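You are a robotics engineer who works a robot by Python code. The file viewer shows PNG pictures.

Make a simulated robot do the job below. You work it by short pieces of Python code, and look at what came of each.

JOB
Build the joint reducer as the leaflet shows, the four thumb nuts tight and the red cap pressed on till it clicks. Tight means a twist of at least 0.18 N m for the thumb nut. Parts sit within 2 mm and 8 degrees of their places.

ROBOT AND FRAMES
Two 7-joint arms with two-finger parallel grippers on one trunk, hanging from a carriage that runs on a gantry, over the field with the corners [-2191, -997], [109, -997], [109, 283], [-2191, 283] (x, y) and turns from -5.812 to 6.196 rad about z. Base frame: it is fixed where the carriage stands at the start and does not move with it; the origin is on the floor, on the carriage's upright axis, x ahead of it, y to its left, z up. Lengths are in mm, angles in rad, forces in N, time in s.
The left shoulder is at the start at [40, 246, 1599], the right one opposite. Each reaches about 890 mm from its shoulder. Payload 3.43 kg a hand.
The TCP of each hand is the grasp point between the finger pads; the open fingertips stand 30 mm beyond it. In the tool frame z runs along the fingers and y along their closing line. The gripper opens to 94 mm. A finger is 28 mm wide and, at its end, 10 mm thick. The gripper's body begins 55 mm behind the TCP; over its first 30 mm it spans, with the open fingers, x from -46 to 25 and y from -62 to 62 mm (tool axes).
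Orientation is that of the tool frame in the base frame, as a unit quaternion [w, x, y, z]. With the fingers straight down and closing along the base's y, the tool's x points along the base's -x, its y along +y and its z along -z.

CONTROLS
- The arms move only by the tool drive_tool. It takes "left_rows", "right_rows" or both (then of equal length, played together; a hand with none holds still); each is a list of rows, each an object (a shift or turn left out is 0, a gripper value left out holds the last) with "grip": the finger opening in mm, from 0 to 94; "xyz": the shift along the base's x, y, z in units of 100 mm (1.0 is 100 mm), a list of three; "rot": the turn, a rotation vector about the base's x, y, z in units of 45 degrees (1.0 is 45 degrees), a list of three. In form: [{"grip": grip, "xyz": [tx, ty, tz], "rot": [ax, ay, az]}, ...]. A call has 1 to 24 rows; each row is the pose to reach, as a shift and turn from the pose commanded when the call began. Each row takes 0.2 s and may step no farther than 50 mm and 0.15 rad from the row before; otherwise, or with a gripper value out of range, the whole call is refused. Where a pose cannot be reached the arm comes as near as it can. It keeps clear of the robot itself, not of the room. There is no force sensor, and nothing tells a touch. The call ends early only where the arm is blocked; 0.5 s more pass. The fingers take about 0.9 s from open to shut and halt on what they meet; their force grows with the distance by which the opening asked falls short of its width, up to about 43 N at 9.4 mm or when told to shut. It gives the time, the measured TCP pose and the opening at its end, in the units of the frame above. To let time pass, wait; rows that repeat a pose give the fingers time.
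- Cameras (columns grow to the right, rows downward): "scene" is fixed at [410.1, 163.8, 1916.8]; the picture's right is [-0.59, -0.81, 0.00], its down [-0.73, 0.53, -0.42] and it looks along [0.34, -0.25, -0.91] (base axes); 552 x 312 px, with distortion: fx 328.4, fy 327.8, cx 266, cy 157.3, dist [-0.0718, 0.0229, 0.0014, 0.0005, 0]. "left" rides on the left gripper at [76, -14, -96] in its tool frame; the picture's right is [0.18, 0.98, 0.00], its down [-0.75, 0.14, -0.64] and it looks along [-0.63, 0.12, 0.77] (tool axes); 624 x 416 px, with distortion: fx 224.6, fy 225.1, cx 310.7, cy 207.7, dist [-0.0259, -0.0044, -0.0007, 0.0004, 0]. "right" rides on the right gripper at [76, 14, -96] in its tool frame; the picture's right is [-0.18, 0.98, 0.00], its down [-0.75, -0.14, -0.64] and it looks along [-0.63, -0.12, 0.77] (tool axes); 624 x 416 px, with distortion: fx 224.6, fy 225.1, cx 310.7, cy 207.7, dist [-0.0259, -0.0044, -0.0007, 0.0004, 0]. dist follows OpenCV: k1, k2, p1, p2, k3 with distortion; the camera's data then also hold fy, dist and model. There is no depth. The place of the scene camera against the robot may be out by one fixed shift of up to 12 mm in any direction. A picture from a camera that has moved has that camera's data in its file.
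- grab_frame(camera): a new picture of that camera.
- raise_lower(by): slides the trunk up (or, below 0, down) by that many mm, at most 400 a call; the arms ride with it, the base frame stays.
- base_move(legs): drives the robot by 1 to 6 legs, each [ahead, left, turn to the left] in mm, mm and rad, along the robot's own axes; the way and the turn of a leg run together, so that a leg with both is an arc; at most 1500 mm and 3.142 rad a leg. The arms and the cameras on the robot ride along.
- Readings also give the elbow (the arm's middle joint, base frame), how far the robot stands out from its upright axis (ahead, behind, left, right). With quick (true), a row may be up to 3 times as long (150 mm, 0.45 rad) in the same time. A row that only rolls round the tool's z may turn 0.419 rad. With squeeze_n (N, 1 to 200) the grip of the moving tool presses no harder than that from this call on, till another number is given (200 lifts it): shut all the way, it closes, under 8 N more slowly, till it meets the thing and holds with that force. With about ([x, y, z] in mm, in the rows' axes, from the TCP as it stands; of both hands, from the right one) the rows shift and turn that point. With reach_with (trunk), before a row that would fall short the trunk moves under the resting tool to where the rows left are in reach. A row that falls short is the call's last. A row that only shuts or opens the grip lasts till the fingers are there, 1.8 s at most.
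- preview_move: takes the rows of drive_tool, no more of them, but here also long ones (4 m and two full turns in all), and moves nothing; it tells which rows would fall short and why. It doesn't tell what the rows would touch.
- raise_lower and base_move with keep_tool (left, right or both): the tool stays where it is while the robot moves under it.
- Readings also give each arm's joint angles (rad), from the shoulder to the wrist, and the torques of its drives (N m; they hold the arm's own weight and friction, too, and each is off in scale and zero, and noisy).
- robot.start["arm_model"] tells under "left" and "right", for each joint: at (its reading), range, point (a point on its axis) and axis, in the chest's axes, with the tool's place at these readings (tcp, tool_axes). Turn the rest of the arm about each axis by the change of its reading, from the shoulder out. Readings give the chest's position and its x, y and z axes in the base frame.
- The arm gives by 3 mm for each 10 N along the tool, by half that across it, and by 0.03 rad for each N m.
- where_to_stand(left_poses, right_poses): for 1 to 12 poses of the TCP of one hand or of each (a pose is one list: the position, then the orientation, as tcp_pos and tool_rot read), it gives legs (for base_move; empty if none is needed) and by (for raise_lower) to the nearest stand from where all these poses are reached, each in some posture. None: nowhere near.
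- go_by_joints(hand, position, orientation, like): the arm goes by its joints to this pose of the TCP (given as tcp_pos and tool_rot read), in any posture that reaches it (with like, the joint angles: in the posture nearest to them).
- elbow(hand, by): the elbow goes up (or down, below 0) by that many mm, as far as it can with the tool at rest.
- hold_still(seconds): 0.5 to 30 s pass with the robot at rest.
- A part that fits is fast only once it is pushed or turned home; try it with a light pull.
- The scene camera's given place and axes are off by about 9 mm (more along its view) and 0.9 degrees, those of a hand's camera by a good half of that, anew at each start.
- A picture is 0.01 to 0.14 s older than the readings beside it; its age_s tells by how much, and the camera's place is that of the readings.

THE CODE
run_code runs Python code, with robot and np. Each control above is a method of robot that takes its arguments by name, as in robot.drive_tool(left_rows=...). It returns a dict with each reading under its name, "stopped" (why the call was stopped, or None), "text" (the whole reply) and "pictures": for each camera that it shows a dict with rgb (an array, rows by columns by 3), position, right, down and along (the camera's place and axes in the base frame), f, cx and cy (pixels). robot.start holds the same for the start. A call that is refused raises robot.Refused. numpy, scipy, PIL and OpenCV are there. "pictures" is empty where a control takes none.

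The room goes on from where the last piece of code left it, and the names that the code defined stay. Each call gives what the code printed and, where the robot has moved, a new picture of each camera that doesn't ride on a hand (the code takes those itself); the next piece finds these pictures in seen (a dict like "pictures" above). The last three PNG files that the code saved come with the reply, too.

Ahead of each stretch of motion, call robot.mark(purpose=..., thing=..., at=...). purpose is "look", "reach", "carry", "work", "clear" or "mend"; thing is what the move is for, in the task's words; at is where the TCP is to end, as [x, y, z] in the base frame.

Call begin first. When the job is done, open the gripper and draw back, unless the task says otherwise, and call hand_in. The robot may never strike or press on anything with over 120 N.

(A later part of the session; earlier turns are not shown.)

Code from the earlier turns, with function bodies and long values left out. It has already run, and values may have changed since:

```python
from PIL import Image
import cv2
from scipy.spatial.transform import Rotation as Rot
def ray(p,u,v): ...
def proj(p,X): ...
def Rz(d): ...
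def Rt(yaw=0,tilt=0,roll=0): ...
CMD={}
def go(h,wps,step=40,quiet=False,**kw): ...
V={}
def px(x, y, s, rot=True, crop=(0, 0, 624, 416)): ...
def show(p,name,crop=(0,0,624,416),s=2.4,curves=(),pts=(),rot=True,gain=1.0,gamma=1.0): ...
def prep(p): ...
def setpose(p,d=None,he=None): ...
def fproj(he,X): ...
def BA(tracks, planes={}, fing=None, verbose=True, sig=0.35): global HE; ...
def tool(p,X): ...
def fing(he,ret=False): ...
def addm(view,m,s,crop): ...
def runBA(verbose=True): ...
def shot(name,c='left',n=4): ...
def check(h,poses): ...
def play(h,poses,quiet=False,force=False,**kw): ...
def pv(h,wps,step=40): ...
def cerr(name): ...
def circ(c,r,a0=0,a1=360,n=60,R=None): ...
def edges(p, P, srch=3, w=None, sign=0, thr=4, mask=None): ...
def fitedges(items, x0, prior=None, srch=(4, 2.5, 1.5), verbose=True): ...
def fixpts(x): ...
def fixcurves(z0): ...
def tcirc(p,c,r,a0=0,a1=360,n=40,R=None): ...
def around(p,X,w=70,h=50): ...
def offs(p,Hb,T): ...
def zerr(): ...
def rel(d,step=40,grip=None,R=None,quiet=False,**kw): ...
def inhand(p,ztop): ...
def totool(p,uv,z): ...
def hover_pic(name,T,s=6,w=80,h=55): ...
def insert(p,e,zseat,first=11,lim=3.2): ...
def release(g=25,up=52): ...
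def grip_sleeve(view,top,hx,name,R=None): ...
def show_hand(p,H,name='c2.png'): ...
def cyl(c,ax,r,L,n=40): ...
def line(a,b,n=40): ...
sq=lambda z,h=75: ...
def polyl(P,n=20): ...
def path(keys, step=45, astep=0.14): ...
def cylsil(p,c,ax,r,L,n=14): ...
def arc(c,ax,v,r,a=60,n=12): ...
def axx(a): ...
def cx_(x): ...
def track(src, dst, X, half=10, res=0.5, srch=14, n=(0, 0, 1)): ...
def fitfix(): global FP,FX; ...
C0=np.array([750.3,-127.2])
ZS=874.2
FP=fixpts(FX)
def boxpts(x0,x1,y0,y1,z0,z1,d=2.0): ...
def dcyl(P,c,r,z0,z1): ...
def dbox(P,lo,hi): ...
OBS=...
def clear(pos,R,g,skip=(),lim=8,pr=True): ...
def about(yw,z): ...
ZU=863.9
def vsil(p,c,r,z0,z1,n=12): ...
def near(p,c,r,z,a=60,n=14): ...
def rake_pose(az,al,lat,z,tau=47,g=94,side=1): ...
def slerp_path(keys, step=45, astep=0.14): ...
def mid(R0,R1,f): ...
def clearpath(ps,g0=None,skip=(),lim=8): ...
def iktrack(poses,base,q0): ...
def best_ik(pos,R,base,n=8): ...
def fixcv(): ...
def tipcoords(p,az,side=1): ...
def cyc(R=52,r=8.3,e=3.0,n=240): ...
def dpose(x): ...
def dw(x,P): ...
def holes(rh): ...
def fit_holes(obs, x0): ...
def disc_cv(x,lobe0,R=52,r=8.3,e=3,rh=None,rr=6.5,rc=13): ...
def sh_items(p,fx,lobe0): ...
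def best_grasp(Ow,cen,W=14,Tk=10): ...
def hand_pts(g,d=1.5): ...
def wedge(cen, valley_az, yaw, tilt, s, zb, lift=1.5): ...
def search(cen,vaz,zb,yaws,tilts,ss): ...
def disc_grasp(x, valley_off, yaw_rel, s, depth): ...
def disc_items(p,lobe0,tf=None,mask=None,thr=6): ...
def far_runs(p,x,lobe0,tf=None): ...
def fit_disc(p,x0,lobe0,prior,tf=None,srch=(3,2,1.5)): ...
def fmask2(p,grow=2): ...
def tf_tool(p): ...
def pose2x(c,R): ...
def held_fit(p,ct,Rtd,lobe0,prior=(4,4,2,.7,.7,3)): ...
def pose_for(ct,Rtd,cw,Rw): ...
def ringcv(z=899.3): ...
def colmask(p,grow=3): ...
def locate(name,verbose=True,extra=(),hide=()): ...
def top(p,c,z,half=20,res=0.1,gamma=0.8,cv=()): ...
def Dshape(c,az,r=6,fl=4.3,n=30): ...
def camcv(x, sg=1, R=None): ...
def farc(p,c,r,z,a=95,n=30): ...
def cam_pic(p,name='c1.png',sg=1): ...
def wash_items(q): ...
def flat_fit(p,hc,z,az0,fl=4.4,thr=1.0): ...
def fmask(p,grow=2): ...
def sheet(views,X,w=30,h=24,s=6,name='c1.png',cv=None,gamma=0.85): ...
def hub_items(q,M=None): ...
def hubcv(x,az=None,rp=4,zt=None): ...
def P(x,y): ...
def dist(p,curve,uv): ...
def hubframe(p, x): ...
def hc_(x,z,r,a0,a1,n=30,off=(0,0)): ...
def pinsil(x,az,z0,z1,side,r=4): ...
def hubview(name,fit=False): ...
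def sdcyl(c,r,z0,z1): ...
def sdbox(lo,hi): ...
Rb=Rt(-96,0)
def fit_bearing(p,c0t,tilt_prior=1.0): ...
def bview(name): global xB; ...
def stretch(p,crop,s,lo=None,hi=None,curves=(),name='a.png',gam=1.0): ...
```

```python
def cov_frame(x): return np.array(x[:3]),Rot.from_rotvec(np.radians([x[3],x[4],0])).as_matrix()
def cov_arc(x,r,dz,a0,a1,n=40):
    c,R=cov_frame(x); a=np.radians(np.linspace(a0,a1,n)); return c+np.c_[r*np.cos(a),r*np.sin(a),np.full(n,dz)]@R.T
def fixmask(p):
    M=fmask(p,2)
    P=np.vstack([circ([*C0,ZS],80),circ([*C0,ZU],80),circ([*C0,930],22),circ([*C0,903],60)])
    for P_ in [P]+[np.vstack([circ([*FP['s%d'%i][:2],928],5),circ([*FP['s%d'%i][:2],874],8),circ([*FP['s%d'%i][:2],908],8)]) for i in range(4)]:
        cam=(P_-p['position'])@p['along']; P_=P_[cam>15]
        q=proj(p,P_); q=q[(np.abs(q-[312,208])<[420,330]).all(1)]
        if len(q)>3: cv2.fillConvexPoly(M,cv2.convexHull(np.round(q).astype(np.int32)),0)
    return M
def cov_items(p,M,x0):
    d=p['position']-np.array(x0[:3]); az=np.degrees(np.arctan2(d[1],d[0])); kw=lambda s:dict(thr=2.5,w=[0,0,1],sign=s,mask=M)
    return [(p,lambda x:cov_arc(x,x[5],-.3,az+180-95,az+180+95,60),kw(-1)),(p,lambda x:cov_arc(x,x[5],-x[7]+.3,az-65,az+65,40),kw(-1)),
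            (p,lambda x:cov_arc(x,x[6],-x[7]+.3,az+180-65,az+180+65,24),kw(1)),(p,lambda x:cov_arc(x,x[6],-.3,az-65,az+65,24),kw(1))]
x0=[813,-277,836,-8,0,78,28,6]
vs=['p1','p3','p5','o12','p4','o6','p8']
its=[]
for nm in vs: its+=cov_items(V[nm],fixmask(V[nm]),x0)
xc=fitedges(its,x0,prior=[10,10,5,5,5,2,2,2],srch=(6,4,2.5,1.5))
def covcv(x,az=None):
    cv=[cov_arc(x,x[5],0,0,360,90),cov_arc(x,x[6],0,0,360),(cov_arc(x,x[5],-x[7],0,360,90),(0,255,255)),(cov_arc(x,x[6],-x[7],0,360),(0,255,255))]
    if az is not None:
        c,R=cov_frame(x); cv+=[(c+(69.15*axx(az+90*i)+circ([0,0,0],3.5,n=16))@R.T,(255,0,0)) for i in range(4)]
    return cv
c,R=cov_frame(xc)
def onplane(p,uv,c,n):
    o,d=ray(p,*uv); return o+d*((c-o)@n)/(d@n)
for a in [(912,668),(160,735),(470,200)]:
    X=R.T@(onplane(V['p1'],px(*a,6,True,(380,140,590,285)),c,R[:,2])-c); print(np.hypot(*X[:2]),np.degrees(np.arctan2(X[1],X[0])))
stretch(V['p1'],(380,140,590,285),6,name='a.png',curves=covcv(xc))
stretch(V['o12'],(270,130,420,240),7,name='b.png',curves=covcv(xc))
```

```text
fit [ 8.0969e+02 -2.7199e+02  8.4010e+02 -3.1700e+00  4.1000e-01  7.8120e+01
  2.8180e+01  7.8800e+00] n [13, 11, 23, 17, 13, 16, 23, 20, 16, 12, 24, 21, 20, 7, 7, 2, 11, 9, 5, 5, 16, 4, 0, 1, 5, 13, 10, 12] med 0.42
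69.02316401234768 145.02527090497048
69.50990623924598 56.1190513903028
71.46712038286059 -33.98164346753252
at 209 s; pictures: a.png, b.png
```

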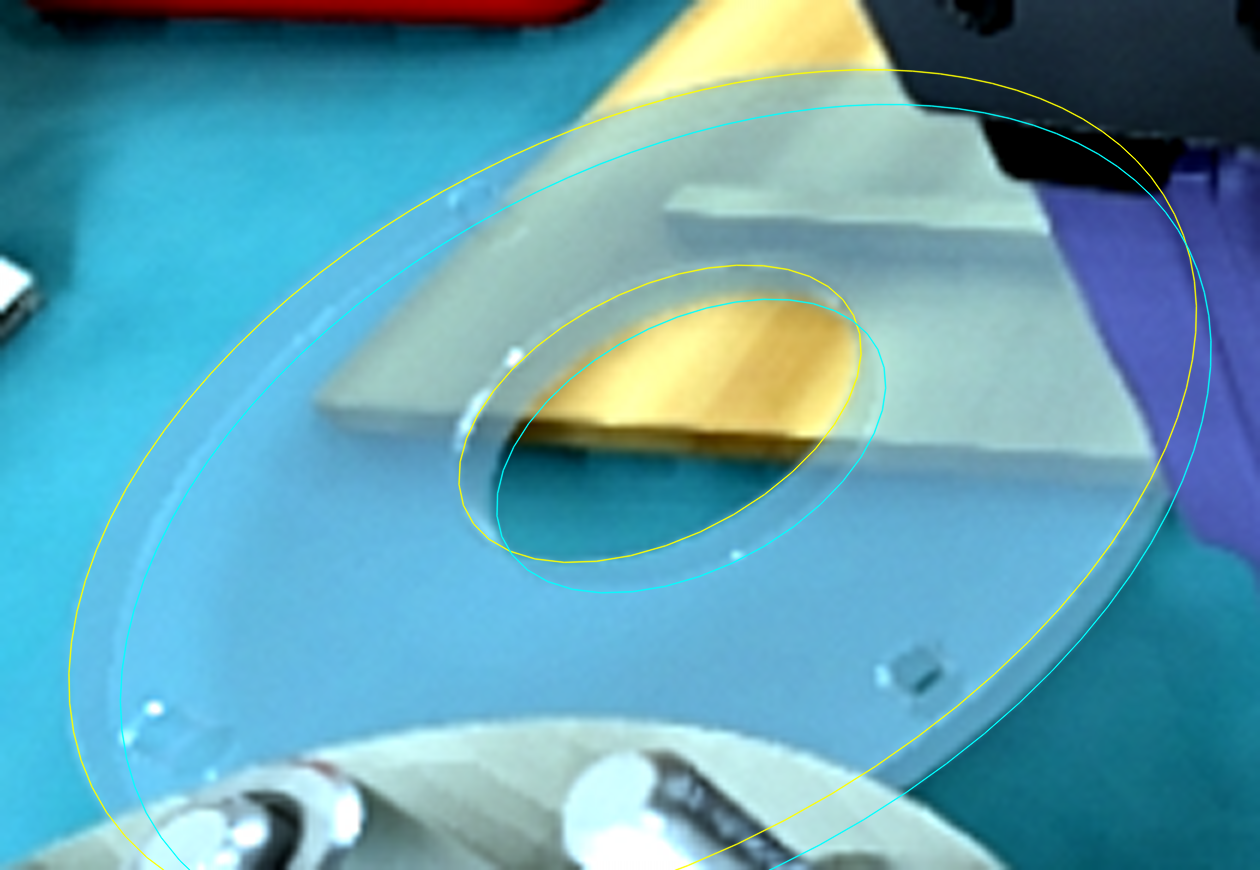

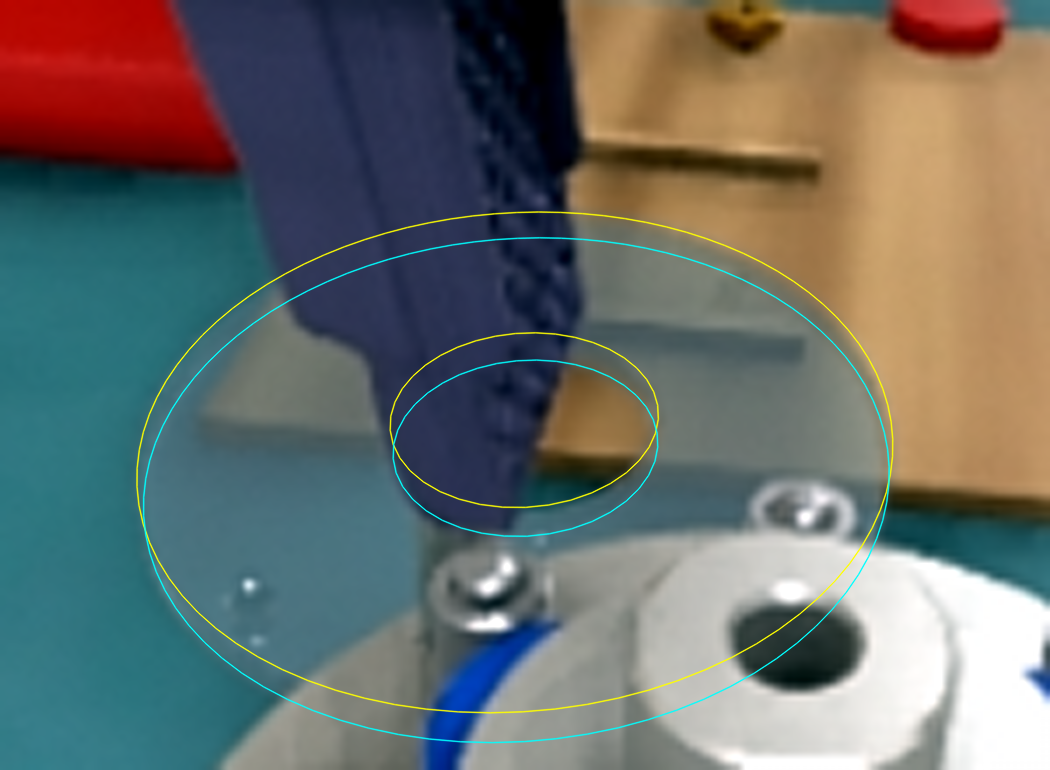

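```python
c0=CMD['left'][0].copy()
robot.mark(purpose='clear',thing='bearing',at=[750.0,-130.0,975.0])
go('left',[(c0+[-1.5,2,6],None,None,7),(c0+[-1.5,2,6],None,66),(c0+[-1.5,1,44],None,66,25)])
p=shot('p12'); locate('p12')
show(p,'b.png',crop=around(p,[*C0,910],75,75),s=6.5,gamma=0.9,curves=[circ([*C0,914],25.07),circ([*C0,914],20.64),(circ([*C0,928],17.3),(0,255,255)),(circ([*C0,904.5],35.8),(0,255,255))])
cC,RC=cov_frame(xc); AZC=55.5
RgC=RC@Rt(AZC-45-90,0)
gC=cC+RC@(51.3*axx(AZC+135)+[0,0,30.3-5.5])
pre=gC+RC@np.array([0,0,28])
keys=[(CMD['left'][0],Rb,66),(np.array([752,-185,978.]),mid(Rb,RgC,.4),66),(pre+[0,12,48],RgC,66),(pre,RgC,66)]
ps=slerp_path(keys,step=40)
OBS['bearing']=sdcyl(C0,27.6,904,915)
clearpath(ps,66,lim=12); clear(gC,RgC,66,lim=20); print(check('left',ps),gC)
```

```text
t 211.0 tcp [750.6, -127.5, 972.5] err [ 1.5  2.3 -0.6] roterr [-0.09 -0.08  0.32] gap 66.3 q [ 0.56  2.19 -2.25  1.84  0.02  0.24  1.13] chest [103.9, -224.4, 1366.9] stopped None
locate p12 [ 0.48  0.61 -0.43] n [135, 0] med 0.12 true tcp [ 750.38 -126.97  972.66] cmd err [ 1.26  2.88 -0.48]
[ 759.4 -279.9  865.7] 66 [(7.5, 'f+', 'boardR'), (8.1, 'f-', 'boardR'), (14.2, 'cam', 'post3'), (15.3, 'f+', 'table'), (16.6, 'f-', 'table')]
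True [ 759.43138373 -279.94493258  865.74158347]
at 211 s; pictures: scene, b.png
```

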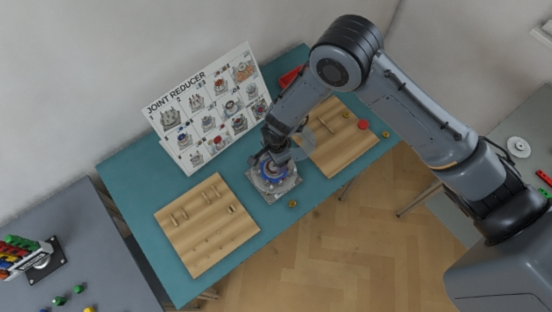

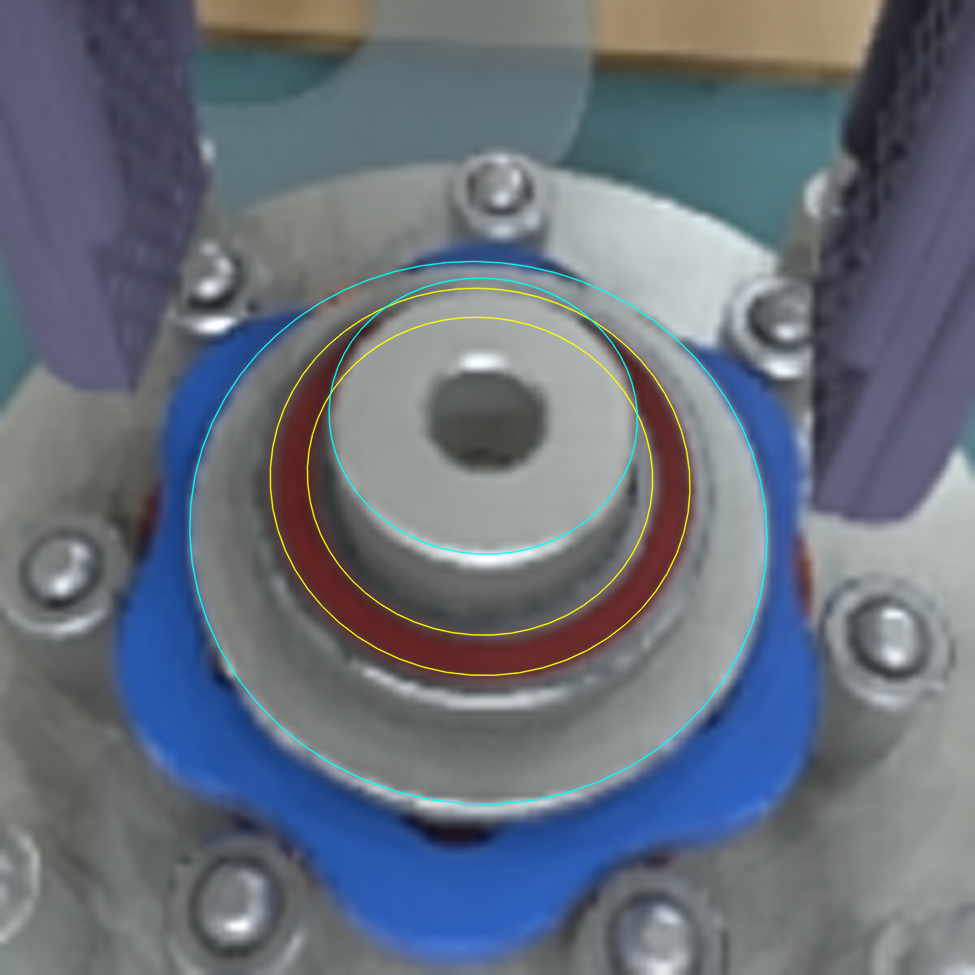

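```python
robot.mark(purpose='reach',thing='clear cover',at=[float(v) for v in gC])
play('left',ps)
p=shot('q1',n=6)
show(p,'a.png',s=2)
stretch(p,(250,100,490,310),5,name='b.png',curves=covcv(xc,AZC))
```

```text
t 212.5 tcp [760.1, -276.6, 891.4] err [ 0.5  1.8 -2.3] roterr [ 0.28  0.05 -0.11] gap 66.3 q [ 0.64  1.92 -2.04  1.72 -0.15  0.14  1.61] chest [103.9, -224.3, 1367.0] stopped None
at 212 s; pictures: scene, a.png, b.png
```

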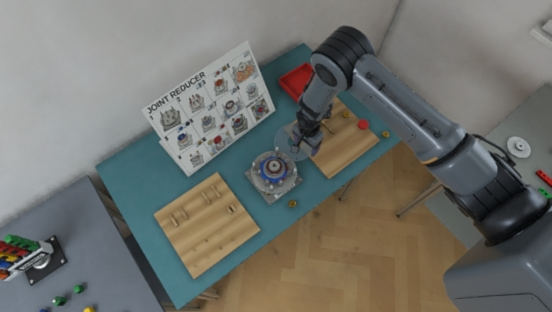

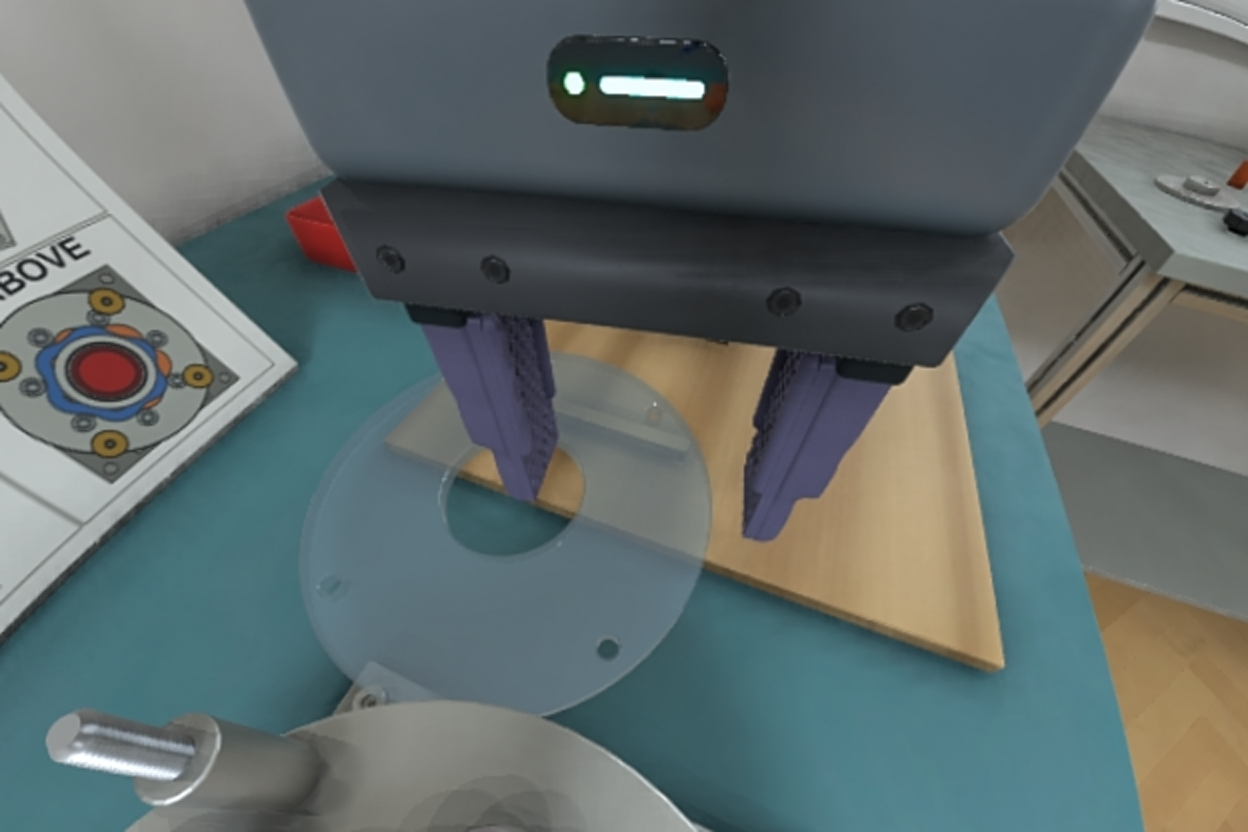

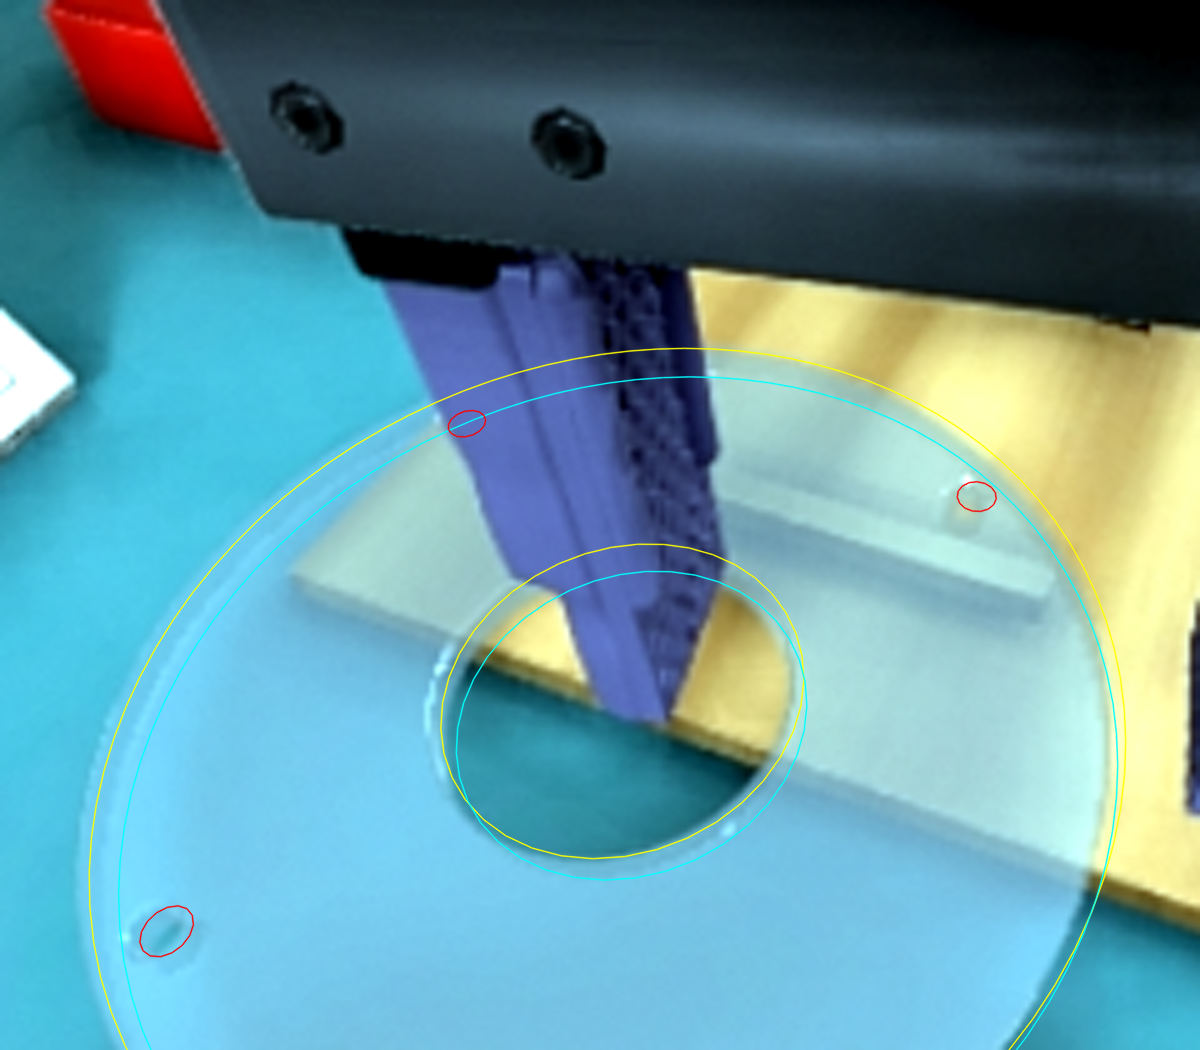

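```python
p=V['q1']
def cov_items2(p,M,x0,thr=2.5):
    d=p['position']-np.array(x0[:3]); kw=lambda s:dict(thr=thr,w=[0,0,1],sign=s,mask=M)
    c,R=cov_frame(x0); dl=R.T@d
    its=[]
    for a0 in range(0,360,15):
        n=axx(a0+7.5)
        # outer silhouette: top edge where the wall faces away, else bottom edge
        vis=(dl[:2]-x0[5]*n[:2])@n[:2]>0
        its.append((p,(lambda x,a0=a0,v=vis:cov_arc(x,x[5]-.15,(-x[7]+.3) if v else -.3,a0+1,a0+14,6)),kw(-1)))
    for a0 in range(0,360,30):
        n=axx(a0+15); vis=(dl[:2]-x0[6]*n[:2])@n[:2]<0
        its.append((p,(lambda x,a0=a0,v=vis:cov_arc(x,x[6]+.15,(-x[7]+.3) if v else -.3,a0+2,a0+28,5)),kw(1)))
    return its
M=fixmask(p)
x0=np.r_[xc[:3]+[2,0,0],xc[3:5],78,28.2,7.5]
xq=fitedges(cov_items2(p,M,x0),x0,prior=[10,10,10,5,5,.02,1,1],srch=(3,2,1.5),verbose=False); print(np.round(xq,2))
print('tt',p['tt'])
its=cov_items2(p,M,xq)
for nm in ['p1','p3','p5','o12','p8']: its+=cov_items2(V[nm],fixmask(V[nm]),xq)
xq2=fitedges(its,xq,prior=[10,10,10,5,5,2,1,1],srch=(3,2,1.5),verbose=False); print(np.round(xq2,2))
stretch(p,(260,55,480,245),5.5,name='b.png',curves=covcv(xq,AZC))
a=stretch(p,around(p,xq[:3]+cov_frame(xq)[1]@(69.15*axx(AZC+90)),14,14),20,name=None)
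b=stretch(p,around(p,xq[:3]+cov_frame(xq)[1]@(69.15*axx(AZC+90)),14,14),20,name=None,curves=covcv(xq,AZC))
Image.fromarray(np.hstack([a,b])).save('a.png')
```

```text
[ 8.1133e+02 -2.7134e+02  8.4018e+02 -3.4700e+00 -2.4000e-01  7.8000e+01
  2.8160e+01  8.0300e+00]
tt [ 760.67433537 -275.89620903  891.53969126]
[ 8.1102e+02 -2.7188e+02  8.4020e+02 -2.5600e+00 -7.5000e-01  7.7970e+01
  2.8590e+01  8.7000e+00]
at 212 s; pictures: b.png, a.png
```

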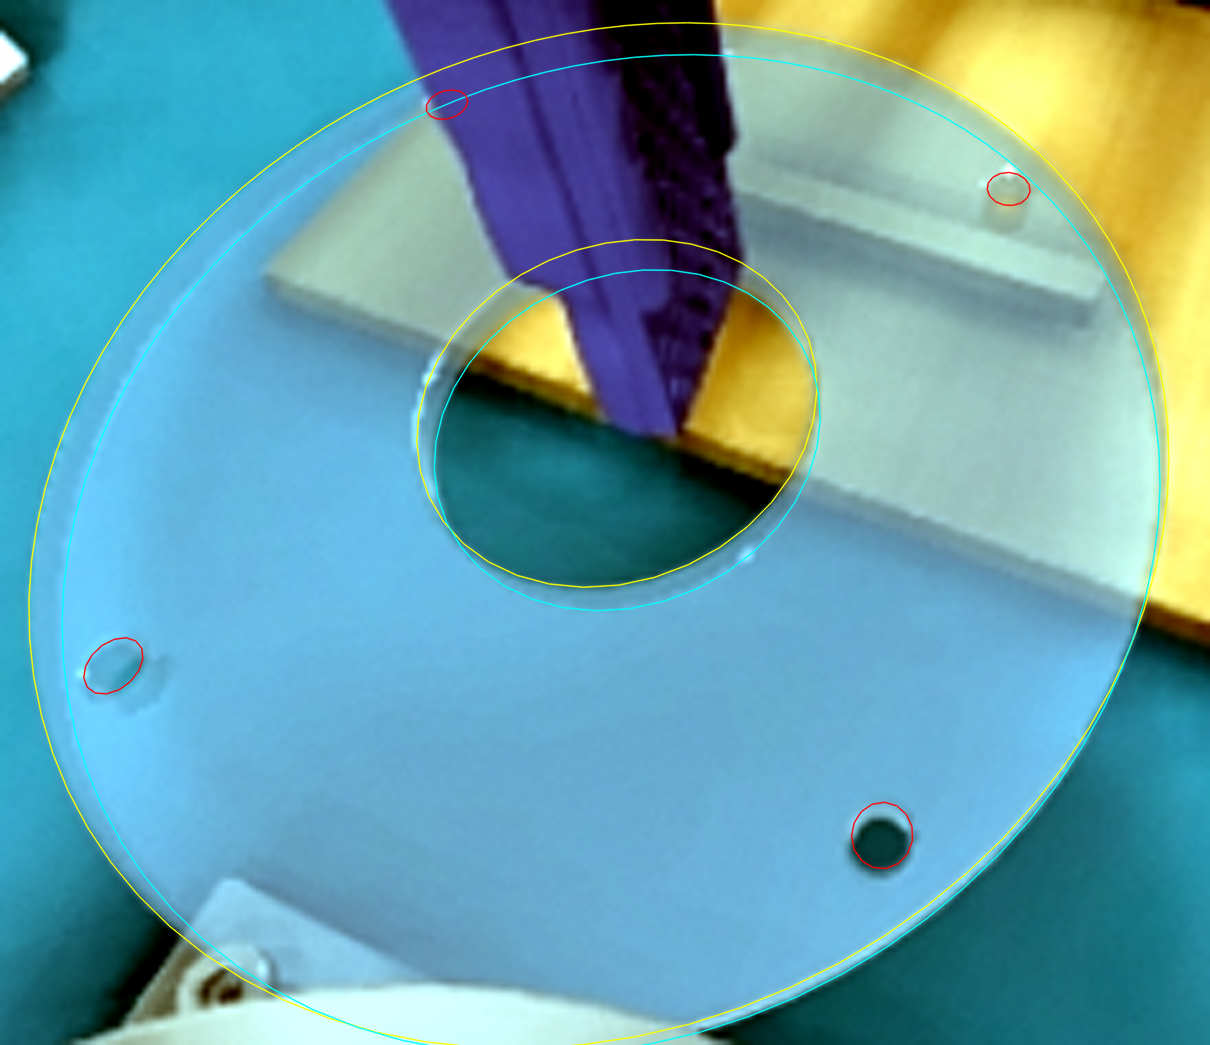

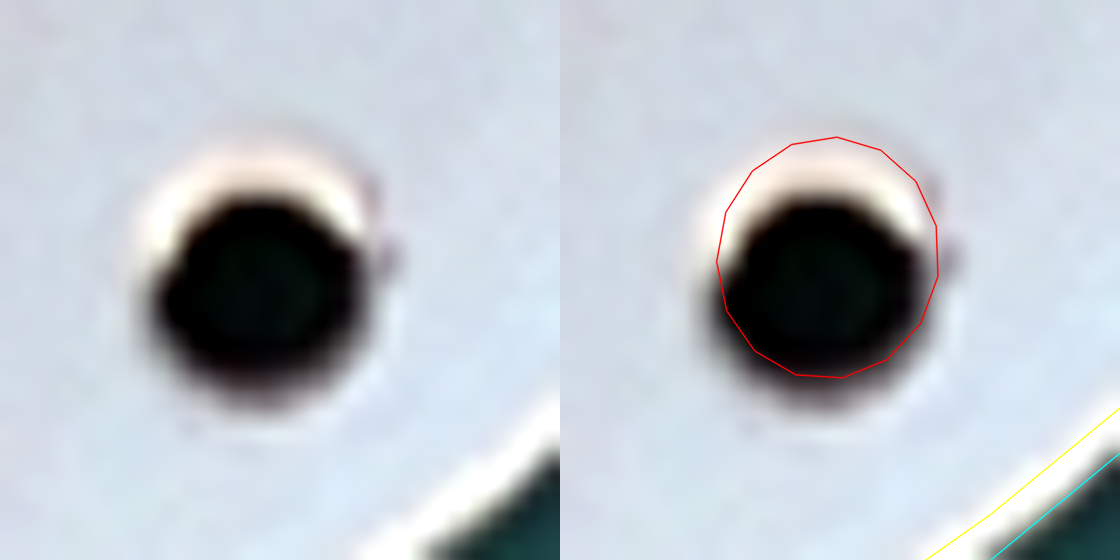

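```python
cC,RC=cov_frame(np.r_[xq[:3],-3.3,-0.2]); AZC=55.1
RgC=RC@Rt(AZC-135,0)
gC=cC-RgC@np.array([0,51.6,24.7])
e=cerr('q1'); print(e)
tg=gC-np.array([0.8,2.0,-0.5])
go('left',[(tg+[0,0,6],RgC,66,22),(tg,RgC,66,6)])
def cov_in_hand(name,x0,n=6,fix=True,srch=(3,2,1.5)):
    p=V[name] if name in V else shot(name,n=n)
    M=fixmask(p) if fix else fmask(p,2)
    x=fitedges(cov_items2(p,M,x0),x0,prior=[10,10,10,3,3,.02,.1,.1],srch=srch,verbose=False)
    c,R=cov_frame(x); print(np.round(x,2),'tool',np.round(p['Rt'].T@(c-p['tt']),2),'n',np.round(np.degrees(p['Rt'].T@R[:,2])[:2],2))
    return x
xq3=cov_in_hand('q2',xq)
stretch(V['q2'],(250,55,520,275),4.5,name='b.png',curves=covcv(xq3,AZC))
```

```text
[ 1.04138378  2.49859568 -2.15822376]
t 213.4 tcp [758.8, -280.0, 864.8] err [-0.8  1.  -0.9] roterr [ 0.07 -0.08  0.29] gap 66.3 q [ 0.65  1.83 -2.1   1.67 -0.08  0.11  1.64] chest [103.9, -224.4, 1366.9] stopped None
[ 8.1038e+02 -2.7172e+02  8.3909e+02 -3.9200e+00 -2.8000e-01  7.8000e+01
  2.7970e+01  8.0400e+00] tool [-0.44 52.06 25.22] n [0.58 0.1 ]
at 213 s; pictures: scene, b.png
```

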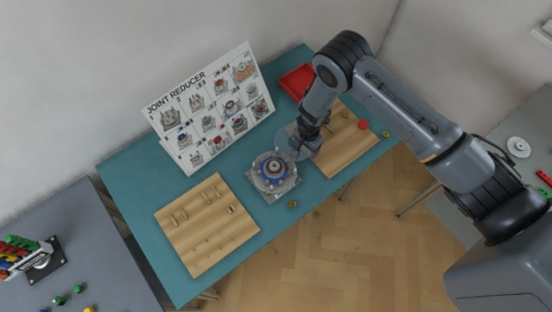

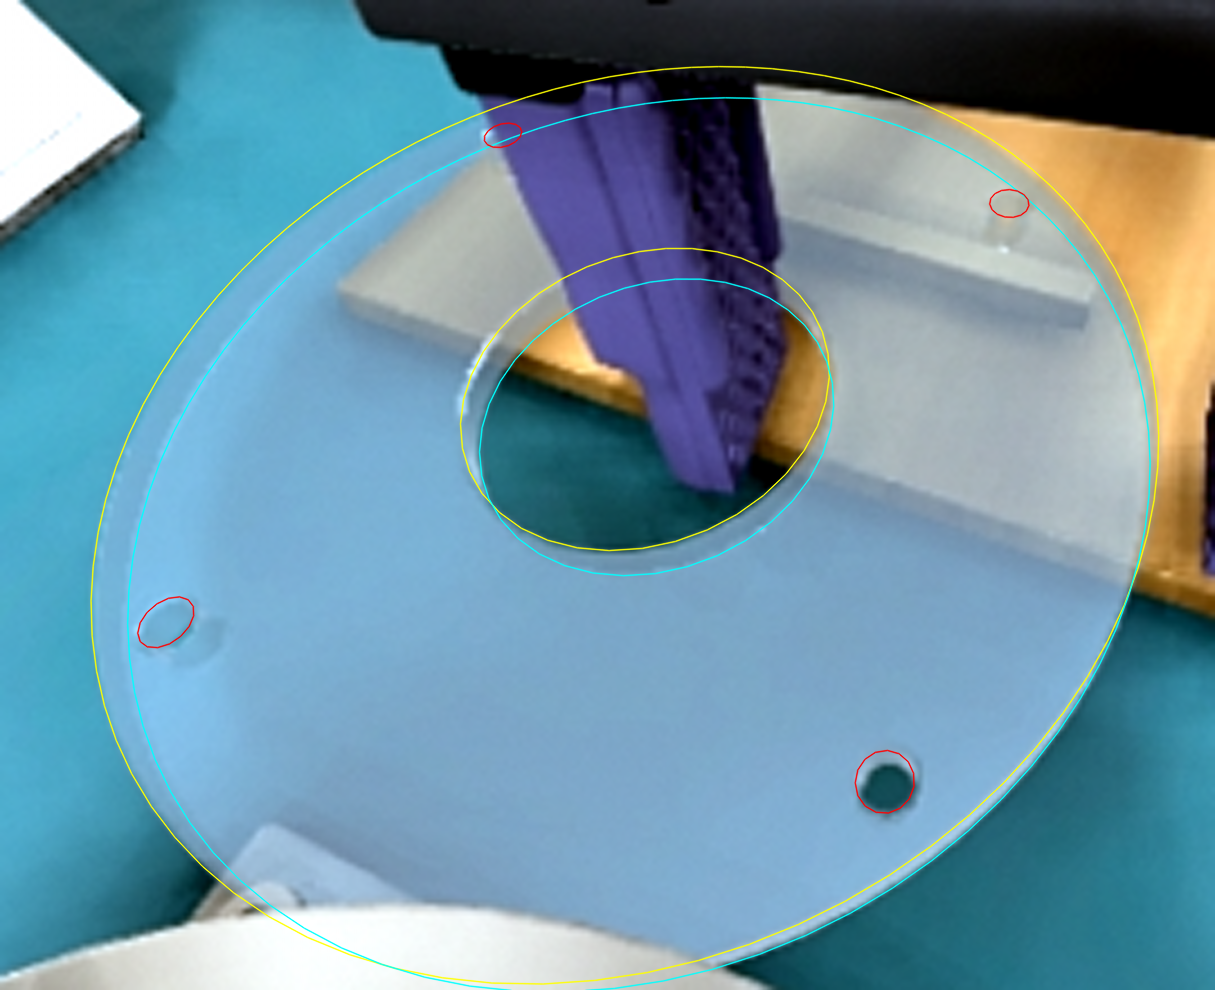

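```python
c0=CMD['left'][0]+RgC@np.array([-0.3,0.4,0.8])
go('left',[(c0,None,None),(c0,None,0)])
xq4=cov_in_hand('q3',xq3)
stretch(V['q3'],(250,55,520,275),4.5,name='b.png',curves=covcv(xq4,AZC))
```

```text
t 214.5 tcp [759.2, -281.1, 863.7] err [-0.9  0.1 -1.2] roterr [ 0.07 -0.08  0.29] gap 52.3 q [ 0.65  1.83 -2.1   1.67 -0.08  0.11  1.65] chest [103.9, -224.4, 1366.9] stopped None
[ 8.0975e+02 -2.7276e+02  8.4005e+02 -3.9500e+00 -3.5000e-01  7.8000e+01
  2.7970e+01  8.0100e+00] tool [-0.54 51.13 23.3 ] n [0.62 0.06]
at 215 s; pictures: scene, b.png
```

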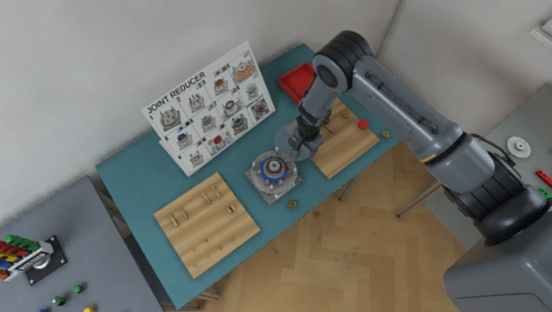

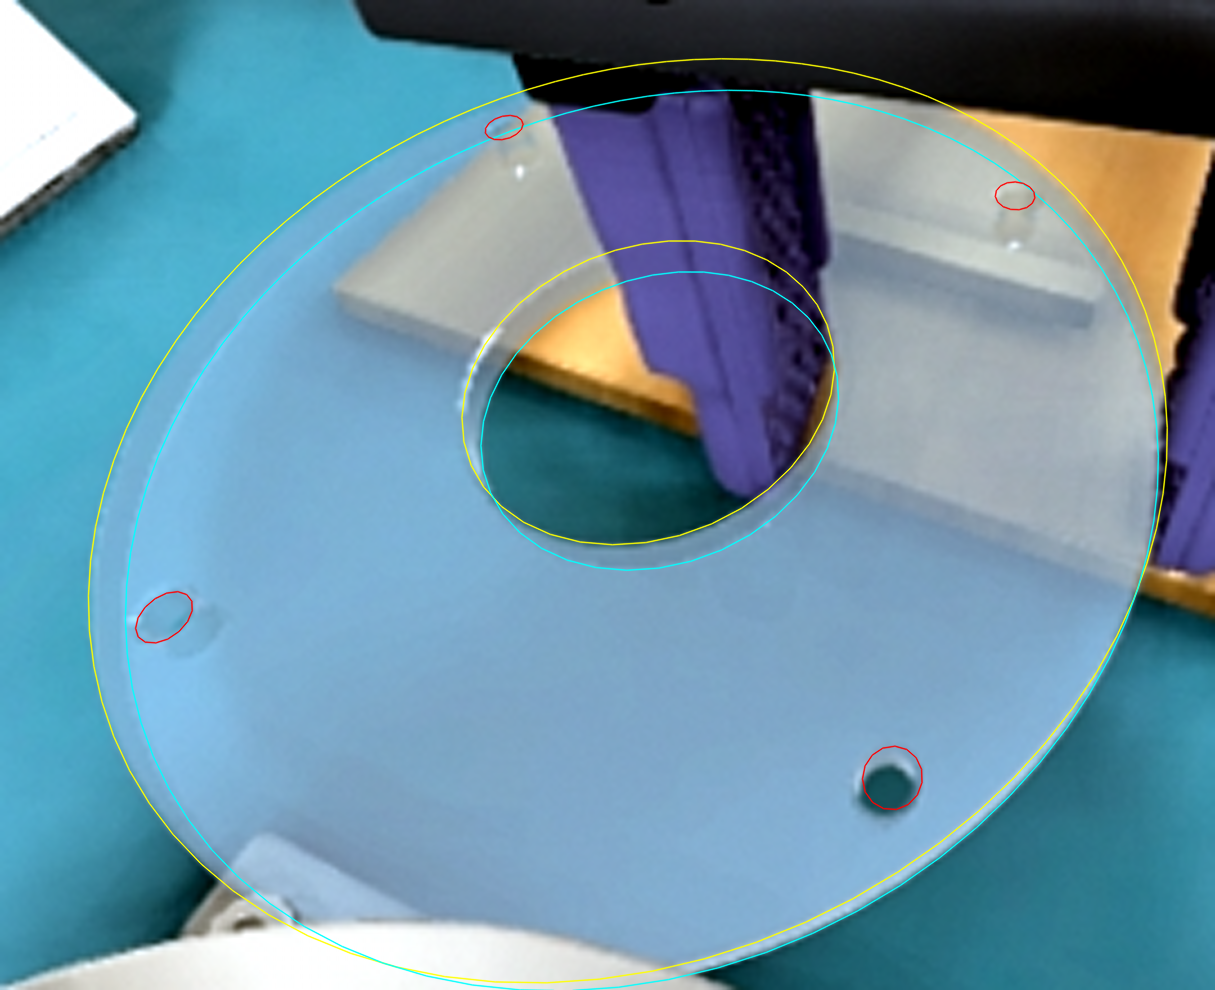

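```python
p=V['q3']; c,R=cov_frame(xq4)
ctC=p['Rt'].T@(c-p['tt']); RtC=p['Rt'].T@R@Rz(54.7)
def Ry(d): return Rot.from_rotvec([0,np.radians(d),0]).as_matrix()
hov,Rh=pose_for(ctC,RtC,[*C0,942.5],Ry(2.5)@Rz(45))
c0=CMD['left'][0].copy(); R0=CMD['left'][1]
keys=[(c0+[0,-3,7],R0,None),(c0+[0,-14,28],R0,None),(c0+[-2,-14,85],mid(R0,Rh,.3),None),(np.array([740,-250,982.]),mid(R0,Rh,.6),None),(hov+[4,-22,16],Rh,None),(hov+[0,0,0],Rh,None)]
ps=[keys[0]]+slerp_path(keys,step=30)
# clearance of the cover itself
CP=np.vstack([circ([0,0,z],r,n=72) for z in (0,-8) for r in (78,70,60,50,40,28)])
for q in ps:
    W=q[0]+(ctC+CP@RtC.T)@q[1].T; d=sorted((round(float(f(W).min()),1),k) for k,f in OBS.items()); print(np.round(q[0]),d[:2])
clearpath(ps,52,lim=6)
```

```text
[ 760. -284.  872.] [(5.7, 'screw0'), (8.0, 'square')]
[ 760. -295.  897.] [(16.1, 'plate'), (29.6, 'post0')]
[ 759. -295.  924.] [(22.0, 'plate'), (29.7, 'post0')]
[ 758. -295.  952.] [(32.4, 'post0'), (43.1, 'pin0')]
[ 751. -278.  972.] [(19.7, 'post0'), (43.0, 'pin0')]
[ 741. -254.  982.] [(20.2, 'post0'), (39.1, 'boss')]
[ 731. -228.  983.] [(21.2, 'boss'), (22.1, 'post0')]
[ 721. -202.  983.] [(20.1, 'boss'), (22.6, 'post0')]
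[ 712. -176.  984.] [(20.5, 'boss'), (22.5, 'post0')]
[ 704. -149.  984.] [(20.4, 'boss'), (22.3, 'post0')]
[ 700. -128.  968.] [(6.0, 'post1'), (6.1, 'post0')]
at 215 s; pictures: none, as the robot has not moved
```

```python
robot.mark(purpose='carry',thing='clear cover',at=[float(hov[0]),float(hov[1]),960.0])
play('left',ps)
p=shot('q4',n=6)
show(p,'a.png',s=2)
```

```text
t 217.2 tcp [697.8, -127.2, 968.4] err [-2.4  0.3  0.4] roterr [ 0.26 -0.09  0.29] gap 52.3 q [ 0.65  2.26 -2.28  1.98 -0.09  0.16  1.18] chest [103.8, -224.4, 1366.9] stopped None
at 217 s; pictures: scene, a.png
```

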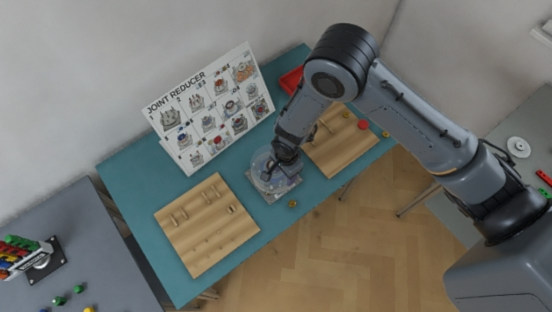

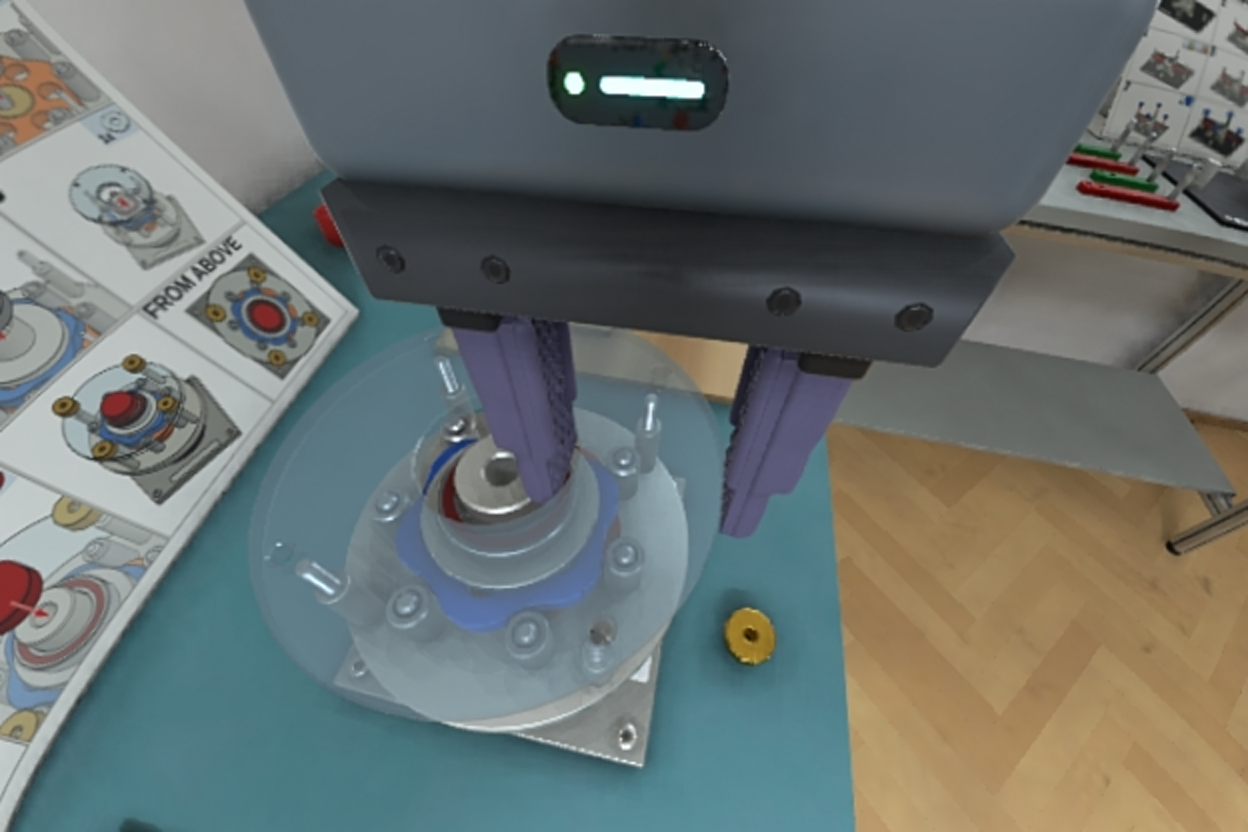

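```python
def cview(name):
    p=V[name] if name in V else shot(name,n=6)
    locate(name)
    c=tool(p,ctC); R=p['Rt']@RtC
    # refit the cover in the hand
    rv=np.cross([0,0,1],R[:,2]); x0=np.r_[c,np.degrees(rv[:2]),78,28,8]
    x=fitedges(cov_items2(p,fmask(p,2),x0)[:24],x0,prior=[1,1,1,1,1,.02,.1,.1],srch=(2,1.5),verbose=False)
    print('carried',np.round(x0[:5],2),'refit',np.round(x[:5],2))
    az=np.degrees(np.arctan2(R[1,0],R[0,0])); print('az',az)
    ims=[]; ims2=[]
    for i in range(4):
        s=np.array(FP['s%d'%i][:2]); k=int(np.argmin([np.linalg.norm((c+R@(69.15*axx(90*j)))[:2]-s) for j in range(4)]))
        h=c+R@(69.15*axx(90*k)+[0,0,-8]); print('stud',i,np.round(h[:2]-s,2),'bottom above tip',round(h[2]-926.1,1))
        cv=[(circ(h,3.6,n=20),(255,0,0)),(circ(h+8*R[:,2],3.6,n=20),(255,128,0)),(circ([*s,926.1],2,n=20),(0,255,0)),(circ([*s,924.6],3,n=20),(0,255,0)),(circ([*s,907],6,n=20),(0,255,0))]
        cr=around(p,[*s,926],20,22)
        ims.append(stretch(p,cr,8,name=None)); ims2.append(stretch(p,cr,8,name=None,curves=cv))
    Image.fromarray(np.vstack([np.hstack(ims),np.hstack(ims2)])).save('b.png')
    stretch(p,(250,45,515,265),4.5,name='a.png',curves=covcv(x0))
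    return c,R
c,R=cview('q4')
```

```text
locate q4 [-0.08 -0.22 -1.  ] n [111, 28] med 0.18 true tcp [ 698.   -126.42  968.22] cmd err [-2.21  1.11  0.26]
carried [ 7.4814e+02 -1.2572e+02  9.4286e+02  2.4000e-01  2.3900e+00] refit [ 748.37 -126.57  943.      1.35    2.93]
az 45.33140411175155
stud 0 [-2.24  1.75] bottom above tip 6.5
stud 1 [-2.76  1.82] bottom above tip 6.9
stud 2 [-2.74  1.28] bottom above tip 11.0
stud 3 [-2.23  1.22] bottom above tip 10.6
at 217 s; pictures: b.png, a.png
```

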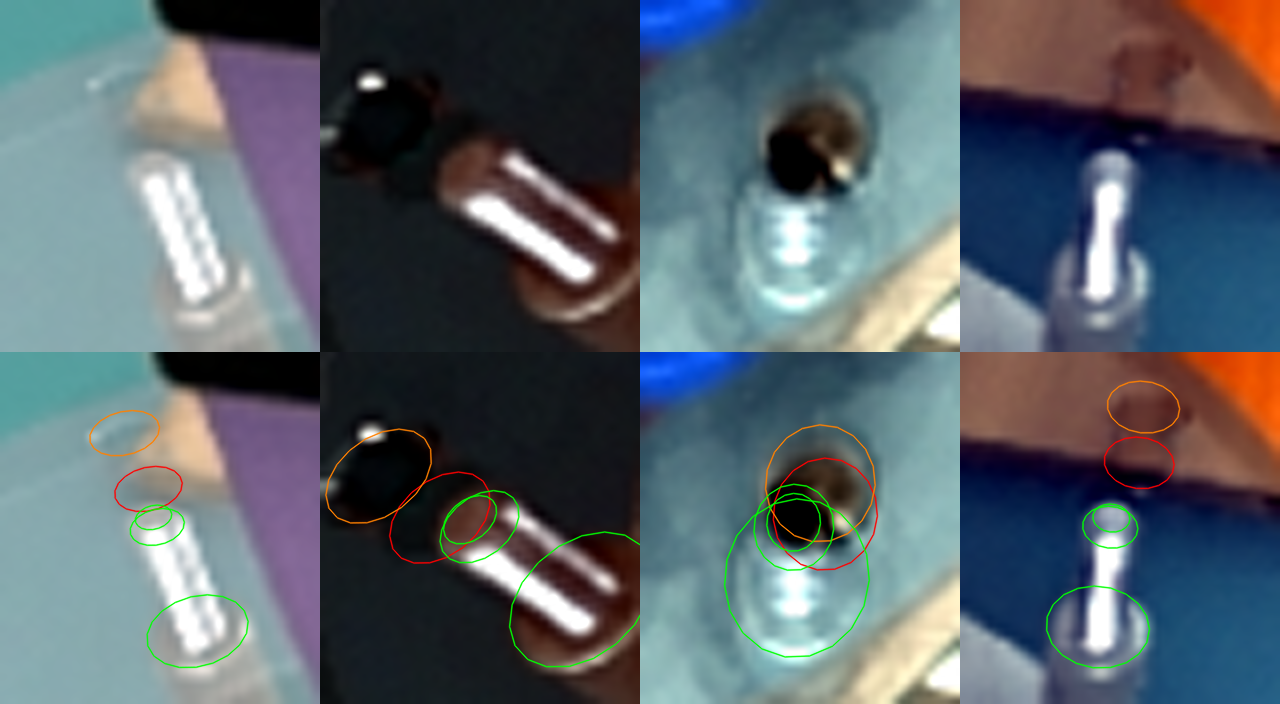

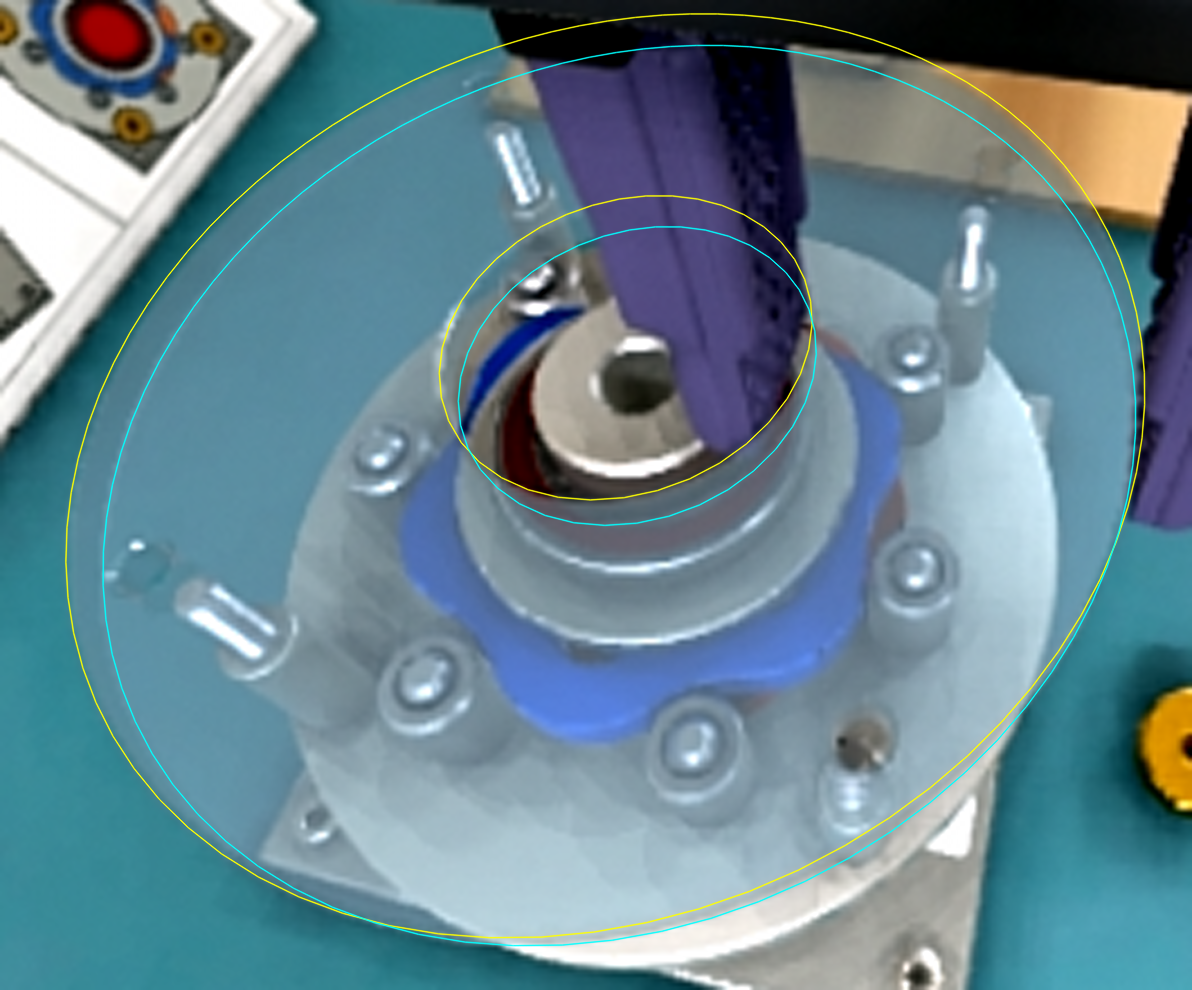

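```python
c0=CMD['left'][0].copy(); R0=CMD['left'][1]
dR=Rz(-0.25); cc=c0+R0@ctC
c1=cc+dR@(c0-cc)+[2.4,-1.3,-5]
go('left',[(c1,dR@R0,None,6)])
c,R=cview('q5')
```

```text
t 217.8 tcp [699.1, -128.9, 964.6] err [-3.5 -0.3  1.6] roterr [ 0.25  0.07 -0.03] gap 52.3 q [ 0.65  2.25 -2.28  1.96 -0.09  0.16  1.18] chest [103.9, -224.4, 1366.8] stopped None
locate q5 [ 1.11  0.11 -0.59] n [115, 28] med 0.2 true tcp [ 700.04 -128.21  963.83] cmd err [-2.57  0.4   0.86]
carried [ 7.5009e+02 -1.2801e+02  9.3829e+02  3.0000e-01  2.5800e+00] refit [ 750.4  -128.82  938.39    1.36    3.18]
az 44.74562138700834
stud 0 [-0.83 -1.03] bottom above tip 1.8
stud 1 [-0.34 -0.96] bottom above tip 2.2
stud 2 [-0.31 -0.49] bottom above tip 6.7
stud 3 [-0.8  -0.56] bottom above tip 6.2
at 218 s; pictures: scene, b.png, a.png
```

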